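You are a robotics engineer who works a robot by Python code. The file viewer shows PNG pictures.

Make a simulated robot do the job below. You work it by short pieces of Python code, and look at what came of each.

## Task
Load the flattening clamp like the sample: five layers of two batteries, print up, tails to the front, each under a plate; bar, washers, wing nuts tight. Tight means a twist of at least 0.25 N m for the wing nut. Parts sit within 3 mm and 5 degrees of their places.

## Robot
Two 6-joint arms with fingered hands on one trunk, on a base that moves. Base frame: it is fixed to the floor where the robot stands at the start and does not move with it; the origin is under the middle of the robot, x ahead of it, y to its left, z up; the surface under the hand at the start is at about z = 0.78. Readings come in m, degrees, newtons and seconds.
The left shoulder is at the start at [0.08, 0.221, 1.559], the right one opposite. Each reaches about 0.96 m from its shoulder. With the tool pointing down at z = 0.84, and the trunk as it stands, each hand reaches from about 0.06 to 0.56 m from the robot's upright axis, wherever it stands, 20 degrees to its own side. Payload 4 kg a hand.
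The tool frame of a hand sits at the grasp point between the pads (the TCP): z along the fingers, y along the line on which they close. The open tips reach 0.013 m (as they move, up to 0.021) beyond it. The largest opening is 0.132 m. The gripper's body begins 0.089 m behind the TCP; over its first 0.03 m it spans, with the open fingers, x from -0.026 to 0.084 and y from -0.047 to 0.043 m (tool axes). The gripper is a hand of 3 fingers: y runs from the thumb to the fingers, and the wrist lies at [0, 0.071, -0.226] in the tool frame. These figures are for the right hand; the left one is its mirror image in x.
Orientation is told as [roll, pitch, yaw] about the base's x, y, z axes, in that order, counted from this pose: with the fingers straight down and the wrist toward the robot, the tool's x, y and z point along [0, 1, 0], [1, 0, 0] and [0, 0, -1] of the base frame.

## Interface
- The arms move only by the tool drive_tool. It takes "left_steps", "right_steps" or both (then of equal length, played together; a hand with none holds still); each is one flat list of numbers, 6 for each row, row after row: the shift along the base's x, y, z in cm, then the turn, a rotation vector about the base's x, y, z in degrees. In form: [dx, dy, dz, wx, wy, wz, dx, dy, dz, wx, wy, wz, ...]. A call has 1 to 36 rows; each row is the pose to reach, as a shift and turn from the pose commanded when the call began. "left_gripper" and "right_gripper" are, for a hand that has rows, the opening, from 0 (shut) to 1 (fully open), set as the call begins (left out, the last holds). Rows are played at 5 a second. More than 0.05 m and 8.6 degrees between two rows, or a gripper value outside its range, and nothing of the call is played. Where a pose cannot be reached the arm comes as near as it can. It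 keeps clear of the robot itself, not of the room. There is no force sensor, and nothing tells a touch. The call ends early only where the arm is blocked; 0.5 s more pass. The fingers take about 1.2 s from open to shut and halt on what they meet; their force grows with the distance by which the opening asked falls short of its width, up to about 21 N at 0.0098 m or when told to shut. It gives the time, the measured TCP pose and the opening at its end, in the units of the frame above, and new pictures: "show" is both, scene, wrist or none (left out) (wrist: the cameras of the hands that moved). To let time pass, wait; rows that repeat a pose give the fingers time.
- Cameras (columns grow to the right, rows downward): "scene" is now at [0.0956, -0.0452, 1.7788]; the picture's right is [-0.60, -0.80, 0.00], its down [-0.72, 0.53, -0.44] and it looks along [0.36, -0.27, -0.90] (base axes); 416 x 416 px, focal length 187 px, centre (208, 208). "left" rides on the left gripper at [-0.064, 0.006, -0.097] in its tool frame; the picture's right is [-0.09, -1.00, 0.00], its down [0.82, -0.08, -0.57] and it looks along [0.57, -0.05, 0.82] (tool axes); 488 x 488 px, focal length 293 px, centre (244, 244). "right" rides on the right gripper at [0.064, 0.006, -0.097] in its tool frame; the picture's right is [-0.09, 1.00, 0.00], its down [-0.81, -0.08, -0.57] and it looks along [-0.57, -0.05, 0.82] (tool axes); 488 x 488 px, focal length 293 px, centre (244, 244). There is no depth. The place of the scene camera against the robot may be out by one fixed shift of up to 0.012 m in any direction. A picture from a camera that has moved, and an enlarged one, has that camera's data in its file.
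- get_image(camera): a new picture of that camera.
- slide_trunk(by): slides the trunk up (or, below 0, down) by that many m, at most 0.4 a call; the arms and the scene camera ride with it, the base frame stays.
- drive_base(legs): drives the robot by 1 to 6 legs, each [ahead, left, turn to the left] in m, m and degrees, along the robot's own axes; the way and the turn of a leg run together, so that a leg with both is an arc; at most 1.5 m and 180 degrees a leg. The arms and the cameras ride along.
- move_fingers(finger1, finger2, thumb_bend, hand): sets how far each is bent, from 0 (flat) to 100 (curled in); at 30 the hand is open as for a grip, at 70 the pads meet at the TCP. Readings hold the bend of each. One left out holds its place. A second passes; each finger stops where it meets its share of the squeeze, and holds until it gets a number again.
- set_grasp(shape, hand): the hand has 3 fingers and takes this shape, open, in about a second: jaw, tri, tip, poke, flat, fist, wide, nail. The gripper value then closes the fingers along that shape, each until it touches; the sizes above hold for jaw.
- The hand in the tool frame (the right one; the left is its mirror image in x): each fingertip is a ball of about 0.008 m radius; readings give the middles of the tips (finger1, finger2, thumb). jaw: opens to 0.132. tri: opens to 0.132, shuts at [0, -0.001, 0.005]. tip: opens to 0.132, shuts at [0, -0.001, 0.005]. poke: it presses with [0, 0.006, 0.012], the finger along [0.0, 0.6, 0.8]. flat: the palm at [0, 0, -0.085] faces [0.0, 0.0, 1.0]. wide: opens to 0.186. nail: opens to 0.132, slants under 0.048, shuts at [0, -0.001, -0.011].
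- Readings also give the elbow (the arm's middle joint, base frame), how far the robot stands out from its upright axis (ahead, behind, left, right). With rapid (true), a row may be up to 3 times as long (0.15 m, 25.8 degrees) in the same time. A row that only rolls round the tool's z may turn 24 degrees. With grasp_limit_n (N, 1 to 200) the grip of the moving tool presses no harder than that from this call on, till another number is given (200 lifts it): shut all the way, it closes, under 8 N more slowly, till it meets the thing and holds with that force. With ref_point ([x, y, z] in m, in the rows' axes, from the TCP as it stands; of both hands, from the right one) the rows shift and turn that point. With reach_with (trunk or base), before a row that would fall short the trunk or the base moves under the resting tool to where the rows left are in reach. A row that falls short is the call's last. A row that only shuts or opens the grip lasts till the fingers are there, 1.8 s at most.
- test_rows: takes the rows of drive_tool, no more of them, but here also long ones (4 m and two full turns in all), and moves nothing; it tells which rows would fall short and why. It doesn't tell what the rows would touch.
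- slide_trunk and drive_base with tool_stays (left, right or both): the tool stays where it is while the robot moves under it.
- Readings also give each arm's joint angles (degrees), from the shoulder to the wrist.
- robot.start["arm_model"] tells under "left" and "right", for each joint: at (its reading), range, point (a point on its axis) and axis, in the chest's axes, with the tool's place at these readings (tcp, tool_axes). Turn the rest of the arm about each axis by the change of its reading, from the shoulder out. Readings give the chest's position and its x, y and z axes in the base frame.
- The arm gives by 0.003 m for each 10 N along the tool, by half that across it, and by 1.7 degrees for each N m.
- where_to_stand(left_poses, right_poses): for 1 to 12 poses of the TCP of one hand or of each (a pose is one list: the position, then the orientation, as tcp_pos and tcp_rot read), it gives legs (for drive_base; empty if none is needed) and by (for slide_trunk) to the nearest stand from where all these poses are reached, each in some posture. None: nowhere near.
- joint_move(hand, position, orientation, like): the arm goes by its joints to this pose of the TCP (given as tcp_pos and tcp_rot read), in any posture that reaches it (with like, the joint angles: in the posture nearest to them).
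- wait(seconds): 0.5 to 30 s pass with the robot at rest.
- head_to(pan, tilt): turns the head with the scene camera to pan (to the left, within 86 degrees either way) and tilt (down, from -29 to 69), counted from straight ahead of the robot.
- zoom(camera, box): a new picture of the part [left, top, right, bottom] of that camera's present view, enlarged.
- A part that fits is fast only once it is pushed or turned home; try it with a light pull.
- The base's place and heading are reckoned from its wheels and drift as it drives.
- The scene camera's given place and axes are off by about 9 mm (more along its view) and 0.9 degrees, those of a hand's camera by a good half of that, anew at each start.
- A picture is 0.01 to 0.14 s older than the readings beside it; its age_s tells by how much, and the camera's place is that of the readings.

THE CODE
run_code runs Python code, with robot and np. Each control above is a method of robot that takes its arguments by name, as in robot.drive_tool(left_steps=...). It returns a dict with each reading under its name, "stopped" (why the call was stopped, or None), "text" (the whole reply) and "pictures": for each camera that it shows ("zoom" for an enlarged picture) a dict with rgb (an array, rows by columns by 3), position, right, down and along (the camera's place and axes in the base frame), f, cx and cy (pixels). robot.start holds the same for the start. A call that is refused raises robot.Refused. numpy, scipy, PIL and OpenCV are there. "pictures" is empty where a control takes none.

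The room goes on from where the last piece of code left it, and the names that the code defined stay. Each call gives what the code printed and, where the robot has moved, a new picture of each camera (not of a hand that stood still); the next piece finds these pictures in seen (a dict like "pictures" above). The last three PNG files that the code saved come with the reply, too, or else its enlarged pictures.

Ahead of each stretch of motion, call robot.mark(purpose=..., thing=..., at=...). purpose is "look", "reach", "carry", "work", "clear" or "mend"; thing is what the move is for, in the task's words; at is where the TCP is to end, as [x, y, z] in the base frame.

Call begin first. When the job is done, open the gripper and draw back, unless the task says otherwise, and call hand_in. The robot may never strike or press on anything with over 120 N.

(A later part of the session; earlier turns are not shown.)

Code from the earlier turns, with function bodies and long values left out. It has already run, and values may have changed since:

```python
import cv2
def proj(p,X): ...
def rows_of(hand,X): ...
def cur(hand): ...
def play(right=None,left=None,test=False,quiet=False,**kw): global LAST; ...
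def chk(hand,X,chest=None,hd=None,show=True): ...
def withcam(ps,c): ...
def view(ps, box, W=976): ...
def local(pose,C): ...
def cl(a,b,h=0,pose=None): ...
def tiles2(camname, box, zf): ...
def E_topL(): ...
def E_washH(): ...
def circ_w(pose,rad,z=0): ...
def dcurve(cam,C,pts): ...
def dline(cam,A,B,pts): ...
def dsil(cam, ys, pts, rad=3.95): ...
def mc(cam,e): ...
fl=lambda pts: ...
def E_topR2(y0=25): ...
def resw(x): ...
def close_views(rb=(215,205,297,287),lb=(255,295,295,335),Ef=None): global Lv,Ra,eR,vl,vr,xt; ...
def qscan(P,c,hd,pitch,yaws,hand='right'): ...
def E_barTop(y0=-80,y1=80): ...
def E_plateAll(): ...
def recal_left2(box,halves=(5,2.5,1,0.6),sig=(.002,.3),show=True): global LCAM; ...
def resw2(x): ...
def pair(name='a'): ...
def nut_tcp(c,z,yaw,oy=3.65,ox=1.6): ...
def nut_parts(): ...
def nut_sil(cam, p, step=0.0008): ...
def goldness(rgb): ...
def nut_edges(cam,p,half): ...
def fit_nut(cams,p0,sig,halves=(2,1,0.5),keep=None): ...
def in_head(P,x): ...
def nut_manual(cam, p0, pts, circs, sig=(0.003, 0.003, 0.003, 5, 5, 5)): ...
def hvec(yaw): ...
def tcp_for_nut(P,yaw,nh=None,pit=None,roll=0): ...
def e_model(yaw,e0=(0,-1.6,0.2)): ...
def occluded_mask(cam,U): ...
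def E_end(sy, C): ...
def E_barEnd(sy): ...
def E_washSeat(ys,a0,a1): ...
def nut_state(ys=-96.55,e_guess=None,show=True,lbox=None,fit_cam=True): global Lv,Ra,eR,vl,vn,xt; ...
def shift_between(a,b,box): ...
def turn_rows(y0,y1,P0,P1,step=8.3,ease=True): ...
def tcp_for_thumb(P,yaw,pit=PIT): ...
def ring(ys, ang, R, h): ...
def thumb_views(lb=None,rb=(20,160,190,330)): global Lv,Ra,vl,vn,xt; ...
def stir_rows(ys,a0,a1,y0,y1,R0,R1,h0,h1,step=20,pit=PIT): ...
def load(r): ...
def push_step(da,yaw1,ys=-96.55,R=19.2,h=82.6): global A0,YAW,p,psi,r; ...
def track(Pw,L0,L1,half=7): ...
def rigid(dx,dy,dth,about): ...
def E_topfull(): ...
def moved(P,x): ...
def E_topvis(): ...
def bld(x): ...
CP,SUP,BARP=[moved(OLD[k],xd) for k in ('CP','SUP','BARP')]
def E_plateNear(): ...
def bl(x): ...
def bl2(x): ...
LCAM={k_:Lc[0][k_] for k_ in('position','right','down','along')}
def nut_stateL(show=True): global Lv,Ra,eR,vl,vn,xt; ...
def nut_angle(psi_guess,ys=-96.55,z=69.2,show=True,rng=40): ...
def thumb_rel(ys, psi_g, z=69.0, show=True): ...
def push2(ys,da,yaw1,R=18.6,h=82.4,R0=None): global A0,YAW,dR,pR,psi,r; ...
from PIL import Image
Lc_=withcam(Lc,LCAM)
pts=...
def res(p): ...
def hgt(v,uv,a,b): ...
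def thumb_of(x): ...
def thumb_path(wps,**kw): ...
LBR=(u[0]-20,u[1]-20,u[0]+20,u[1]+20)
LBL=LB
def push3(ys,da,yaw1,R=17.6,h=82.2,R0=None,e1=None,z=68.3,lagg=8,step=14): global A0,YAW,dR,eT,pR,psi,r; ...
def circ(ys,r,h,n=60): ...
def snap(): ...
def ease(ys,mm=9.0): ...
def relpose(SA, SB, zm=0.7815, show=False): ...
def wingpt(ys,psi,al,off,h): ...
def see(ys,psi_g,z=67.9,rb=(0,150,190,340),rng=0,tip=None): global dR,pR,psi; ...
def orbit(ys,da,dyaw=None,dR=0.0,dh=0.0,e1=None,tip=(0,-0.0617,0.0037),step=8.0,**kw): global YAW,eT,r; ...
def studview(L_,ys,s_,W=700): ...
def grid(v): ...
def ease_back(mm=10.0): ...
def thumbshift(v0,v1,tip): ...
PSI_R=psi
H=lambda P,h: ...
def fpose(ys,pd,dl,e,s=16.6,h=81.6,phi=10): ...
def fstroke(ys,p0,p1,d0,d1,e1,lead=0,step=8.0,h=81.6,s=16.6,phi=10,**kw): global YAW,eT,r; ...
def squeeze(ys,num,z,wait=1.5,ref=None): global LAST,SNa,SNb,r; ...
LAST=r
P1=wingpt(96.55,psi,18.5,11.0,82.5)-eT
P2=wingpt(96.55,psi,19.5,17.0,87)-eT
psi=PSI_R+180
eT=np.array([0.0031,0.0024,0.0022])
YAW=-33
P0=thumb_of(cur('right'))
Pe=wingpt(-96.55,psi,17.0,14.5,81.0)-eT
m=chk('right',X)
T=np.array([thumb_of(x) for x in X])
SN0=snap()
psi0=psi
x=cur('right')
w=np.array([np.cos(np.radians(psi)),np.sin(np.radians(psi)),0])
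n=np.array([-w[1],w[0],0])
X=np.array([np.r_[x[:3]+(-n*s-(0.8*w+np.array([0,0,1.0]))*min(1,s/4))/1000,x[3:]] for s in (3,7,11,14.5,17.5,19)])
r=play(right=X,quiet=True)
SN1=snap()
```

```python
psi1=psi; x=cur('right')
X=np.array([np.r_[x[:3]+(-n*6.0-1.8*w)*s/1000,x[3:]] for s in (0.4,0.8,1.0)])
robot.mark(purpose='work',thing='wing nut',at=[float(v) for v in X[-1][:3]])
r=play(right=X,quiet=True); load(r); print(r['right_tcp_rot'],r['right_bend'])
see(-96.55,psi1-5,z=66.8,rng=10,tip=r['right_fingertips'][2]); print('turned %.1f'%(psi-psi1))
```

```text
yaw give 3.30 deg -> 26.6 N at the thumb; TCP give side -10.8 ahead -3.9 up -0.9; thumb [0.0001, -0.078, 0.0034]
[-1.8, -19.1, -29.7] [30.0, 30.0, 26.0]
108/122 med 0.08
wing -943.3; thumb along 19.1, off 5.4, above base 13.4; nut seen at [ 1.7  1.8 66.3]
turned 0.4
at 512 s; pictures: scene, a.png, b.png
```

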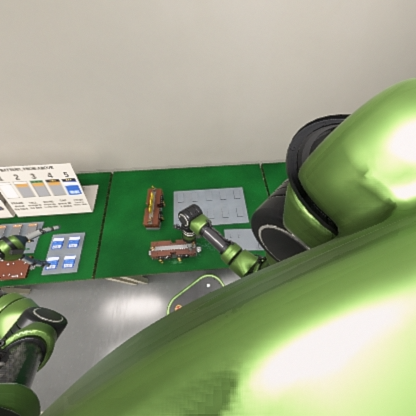

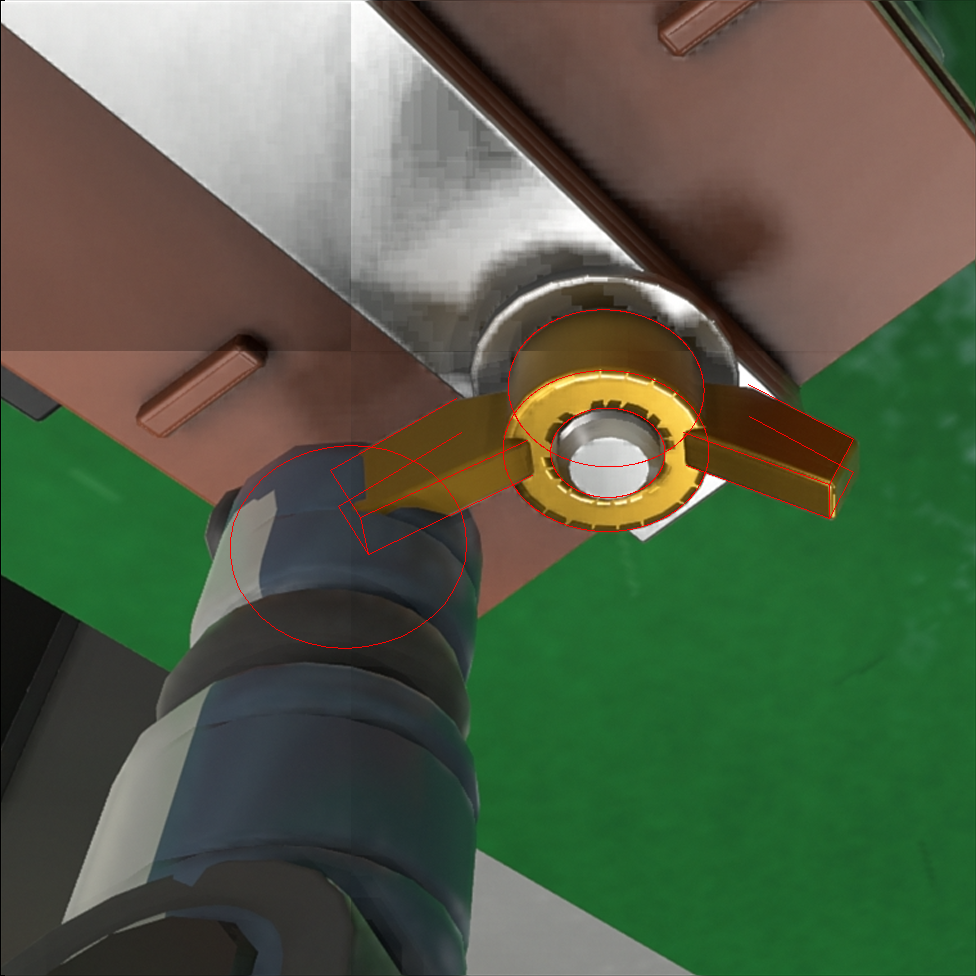

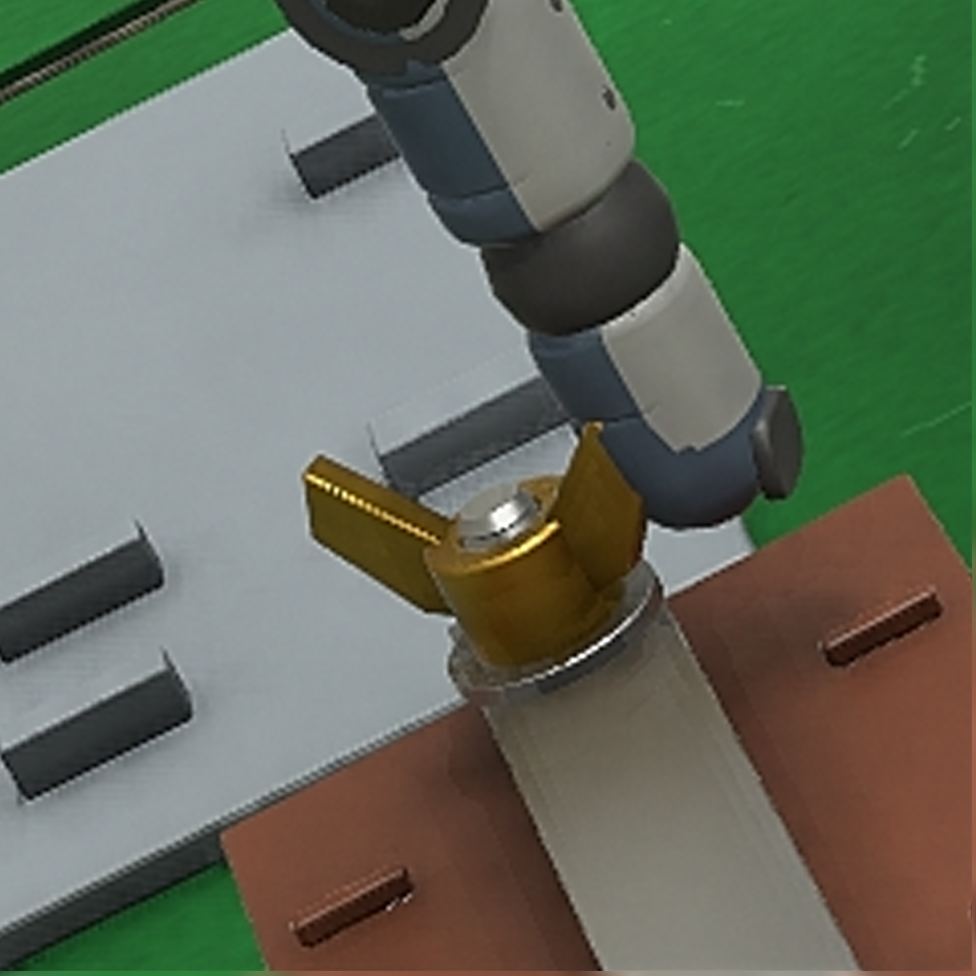

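```python
x=cur('right'); P0=thumb_of(x)
P1=wingpt(-96.55,psi,17.5,10.5,80.5)-eT; P2=wingpt(-96.55,psi,18.5,17.5,88)-eT; P3=wingpt(-96.55,psi,19,24,125)-eT; P4=P3+np.array([-0.04,-0.03,0.12])
X=thumb_path([(P1,-20,YAW),(P2,-20,YAW),(P3,-20,YAW),(P4,-20,YAW)],v=0.035,w=8,slow_start=0.02,vs=0.007); print(len(X)); m=chk('right',X)
T=np.array([thumb_of(x) for x in X]); print(((T+eT-cl(0,-96.55,0))*1000@np.array([w,n,[0,0,1]]).T).round(1))
rr=robot.test_rows(right_steps=rows_of('right',X)); print(rr['text']); assert 'every row' in rr['text']
robot.mark(purpose='clear',thing='wing nut',at=[float(v) for v in X[-1][:3]])
r=play(right=X,quiet=True,right_gripper=1.0); load(r)
Lfin=withcam(tiles2('left',(215,205,310,330),6),LCAM); bx=(215,205,310,330)
A=view(Lc_,bx,W=760)['rgb']; B=view(Lfin,bx,W=760)['rgb']
Image.fromarray(np.hstack([A[::-1,::-1],B[::-1,::-1]])).save('a.png')
```

```text
11
right [21, 21, 22, 22, 20, 17, 12, 8, 3, -1, -2] last q [  -7  -26    0  136   21 -117   74]
[[ 14.7  -8.2  80. ]
 [ 15.7  -2.   80.1]
 [ 16.7   4.8  80.2]
 [ 17.7  11.9  80.9]
 [ 18.6  18.3  90.1]
 [ 18.8  21.6 110.6]
 [ 19.6  28.7 142.8]
 [ 21.5  40.4 175.1]
 [ 24.   54.3 206.5]
 [ 26.6  68.1 234.8]
 [ 27.5  73.3 245. ]]
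every row is in reach
right fingertips at the last pose, as now bent (base frame): [[0.36, -0.281, 1.092], [0.347, -0.301, 1.092], [0.233, -0.213, 1.042]]
yaw give -0.10 deg -> -0.8 N at the thumb; TCP give side 1.8 ahead -2.2 up -2.5; thumb [-0.0002, -0.0753, 0.0042]
at 514 s; pictures: scene, right, a.png
```

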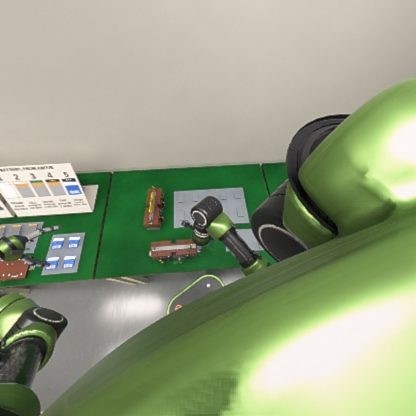

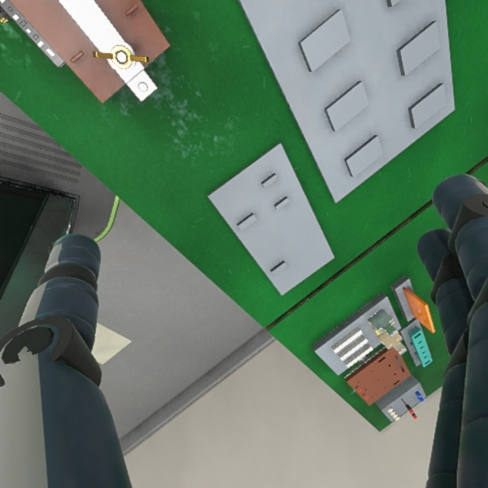

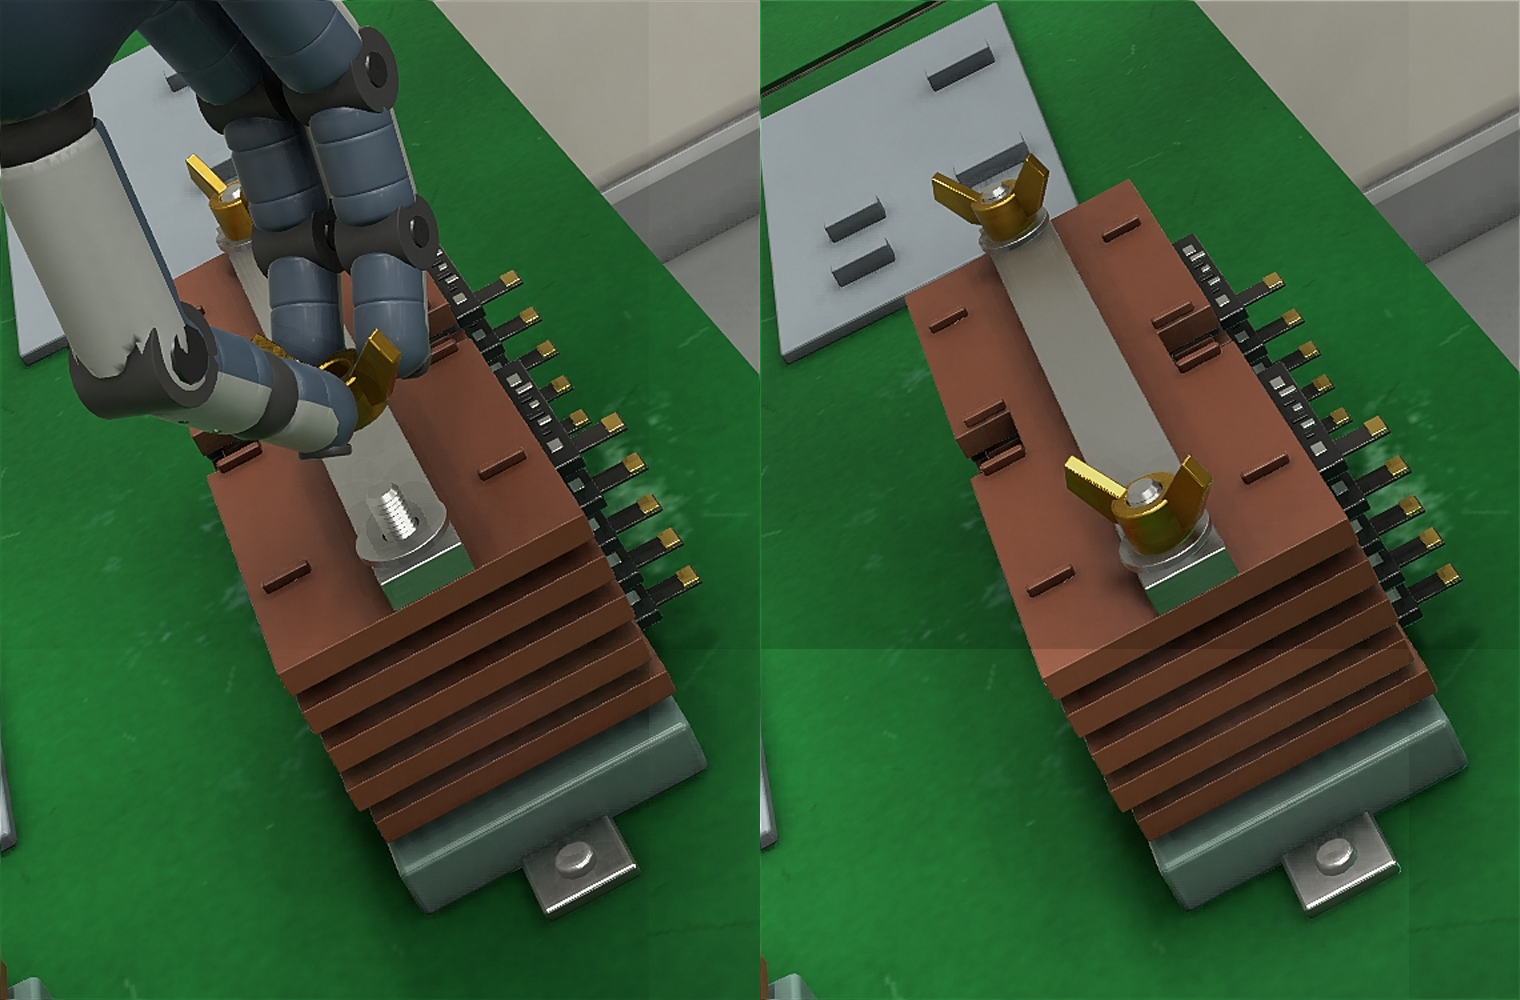

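```python
for k in ['base L corner','foot','plate1 L corner','plate2 L corner','plate3 L corner','plate4 L corner','plate5 L corner','rib mid']: print(k,track(pts[k],Lc_,Lfin,half=3.5))
v=view(Lfin,bx,W=950); g=(goldness(v['rgb'])>0.5).astype(np.uint8); nl,lab,st,ce=cv2.connectedComponentsWithStats(g)
v0=view(Lc_,bx,W=950); g0=(goldness(v0['rgb'])>0.5).astype(np.uint8); nl0,lab0,st0,ce0=cv2.connectedComponentsWithStats(g0)
for s_,c in zip(st[1:],ce[1:]):
    if 80<s_[4]<900 and c[0]<330:
        d=np.linalg.norm(ce0[1:]-c,axis=1)+1e3*(st0[1:,4]<60); j=d.argmin(); print('tail pad',c.round(),'moved px',(c-ce0[1:][j]).round(1))
print('px per mm',np.linalg.norm(proj(v,cl(-54,30,30))-proj(v,cl(-55,30,30))).round(1))
LB=LBL; thumb_views(lb=LBL); nut_angle(-952,ys=96.55,z=67.5,show=False,rng=20)
thumb_views(lb=LBR); nut_angle(-943,ys=-96.55,z=67.5,show=False,rng=20)
z=robot.zoom(camera='scene',box=[120,165,270,315])['pictures']['zoom']['rgb']; Image.fromarray(np.asarray(z)).resize((900,900),Image.LANCZOS).save('a.png')
z=robot.zoom(camera='right',box=[0,0,180,180])['pictures']['zoom']['rgb']; Image.fromarray(np.asarray(z)).resize((900,900),Image.LANCZOS).save('b.png')
z=robot.get_image(camera='left')['pictures']['left']['rgb']; Image.fromarray(np.asarray(z)).resize((900,900),Image.LANCZOS).rotate(180).save('c.png')
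print(LAST['right_grip_width'],LAST['left_grip_width'],LAST['right_tcp_pos'],LAST['left_tcp_pos'])
```

```text
base L corner (array([-0.43,  0.92]), 0.97)
foot (array([-0.39,  0.94]), 0.96)
plate1 L corner (array([-0.39, -0.26]), 0.89)
plate2 L corner (array([-0.43, -0.8 ]), 0.87)
plate3 L corner (array([-0.47, -1.3 ]), 0.92)
plate4 L corner (array([-0.49, -1.41]), 0.9)
plate5 L corner (array([-0.37, -1.41]), 0.95)
rib mid (array([-0.43, -1.15]), 0.85)
tail pad [ 90. 532.] moved px [-0.5  1.4]
tail pad [112. 578.] moved px [-1.4  1.6]
tail pad [136. 618.] moved px [-3.1 -1.5]
tail pad [155. 668.] moved px [-3.9 -3.7]
tail pad [181. 718.] moved px [-3.9 -4.1]
tail pad [225. 730.] moved px [-0.8  3. ]
tail pad [247. 771.] moved px [-2.1  1.7]
tail pad [264. 812.] moved px [-2.3 -1. ]
tail pad [285. 854.] moved px [-2.8 -1. ]
tail pad [309. 900.] moved px [-3.5 -2.3]
px per mm 5.0
86/111 med 0.11
wing angle -952.8 (coarse -950) base [-0.48 -0.05 67.56]
70/113 med 0.20
wing angle -944.4 (coarse -943) base [-0.61 -0.07 67.2 ]
0.1316 0.132 [0.2924, -0.2503, 1.0688] [0.353, 0.3724, 1.0571]
at 514 s; pictures: a.png, b.png, c.png
```

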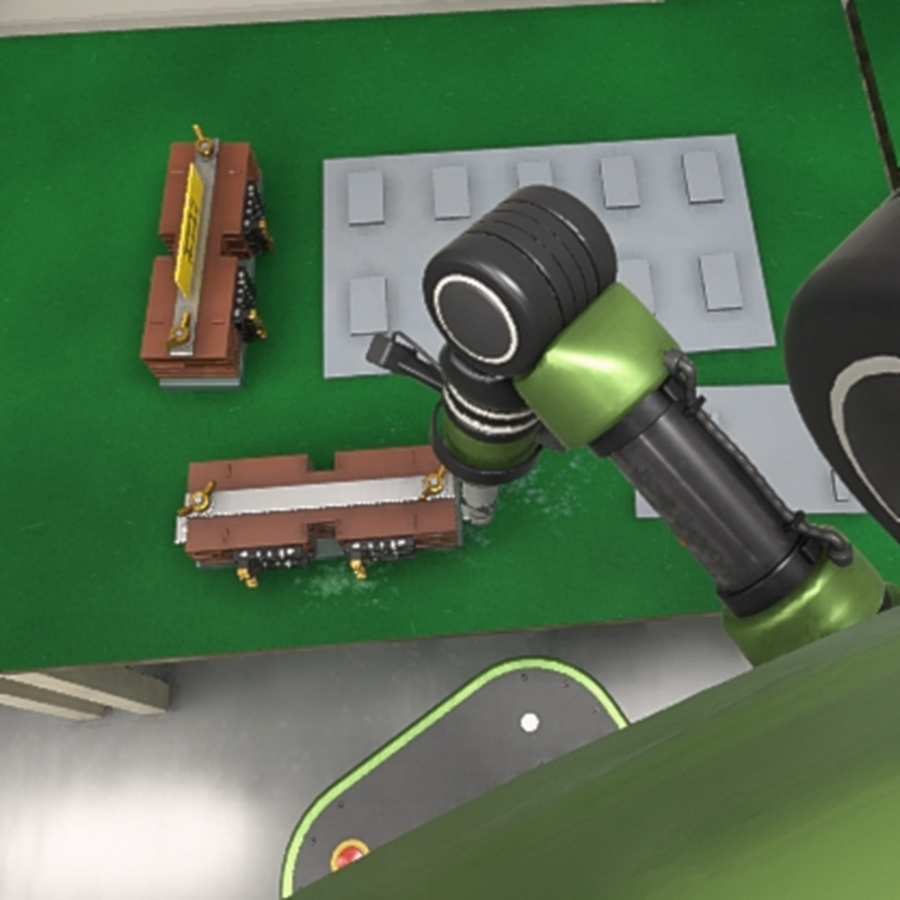

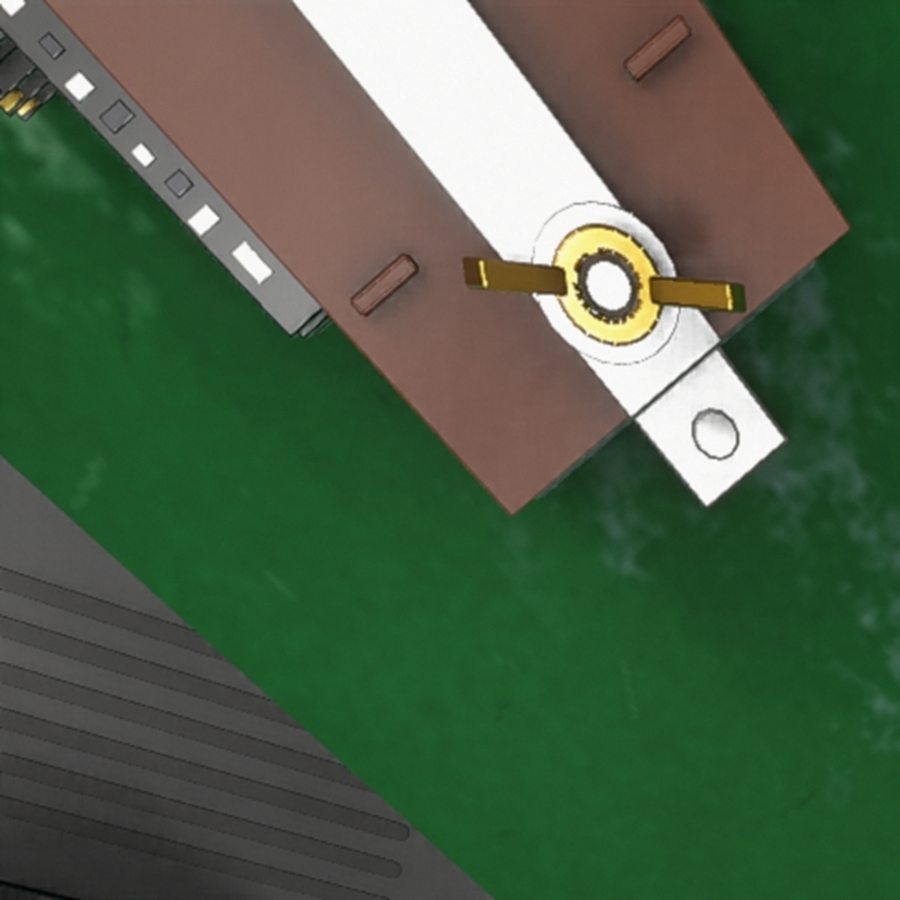

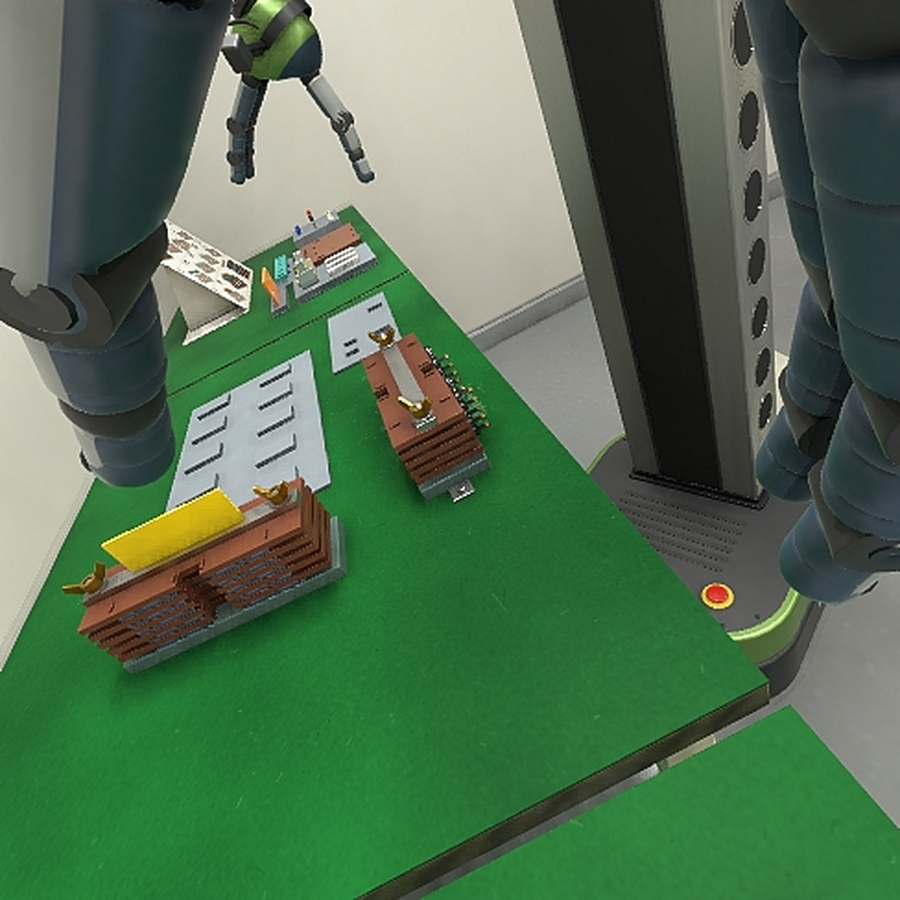

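Request:
hand_in()

```text
Handed in.
```

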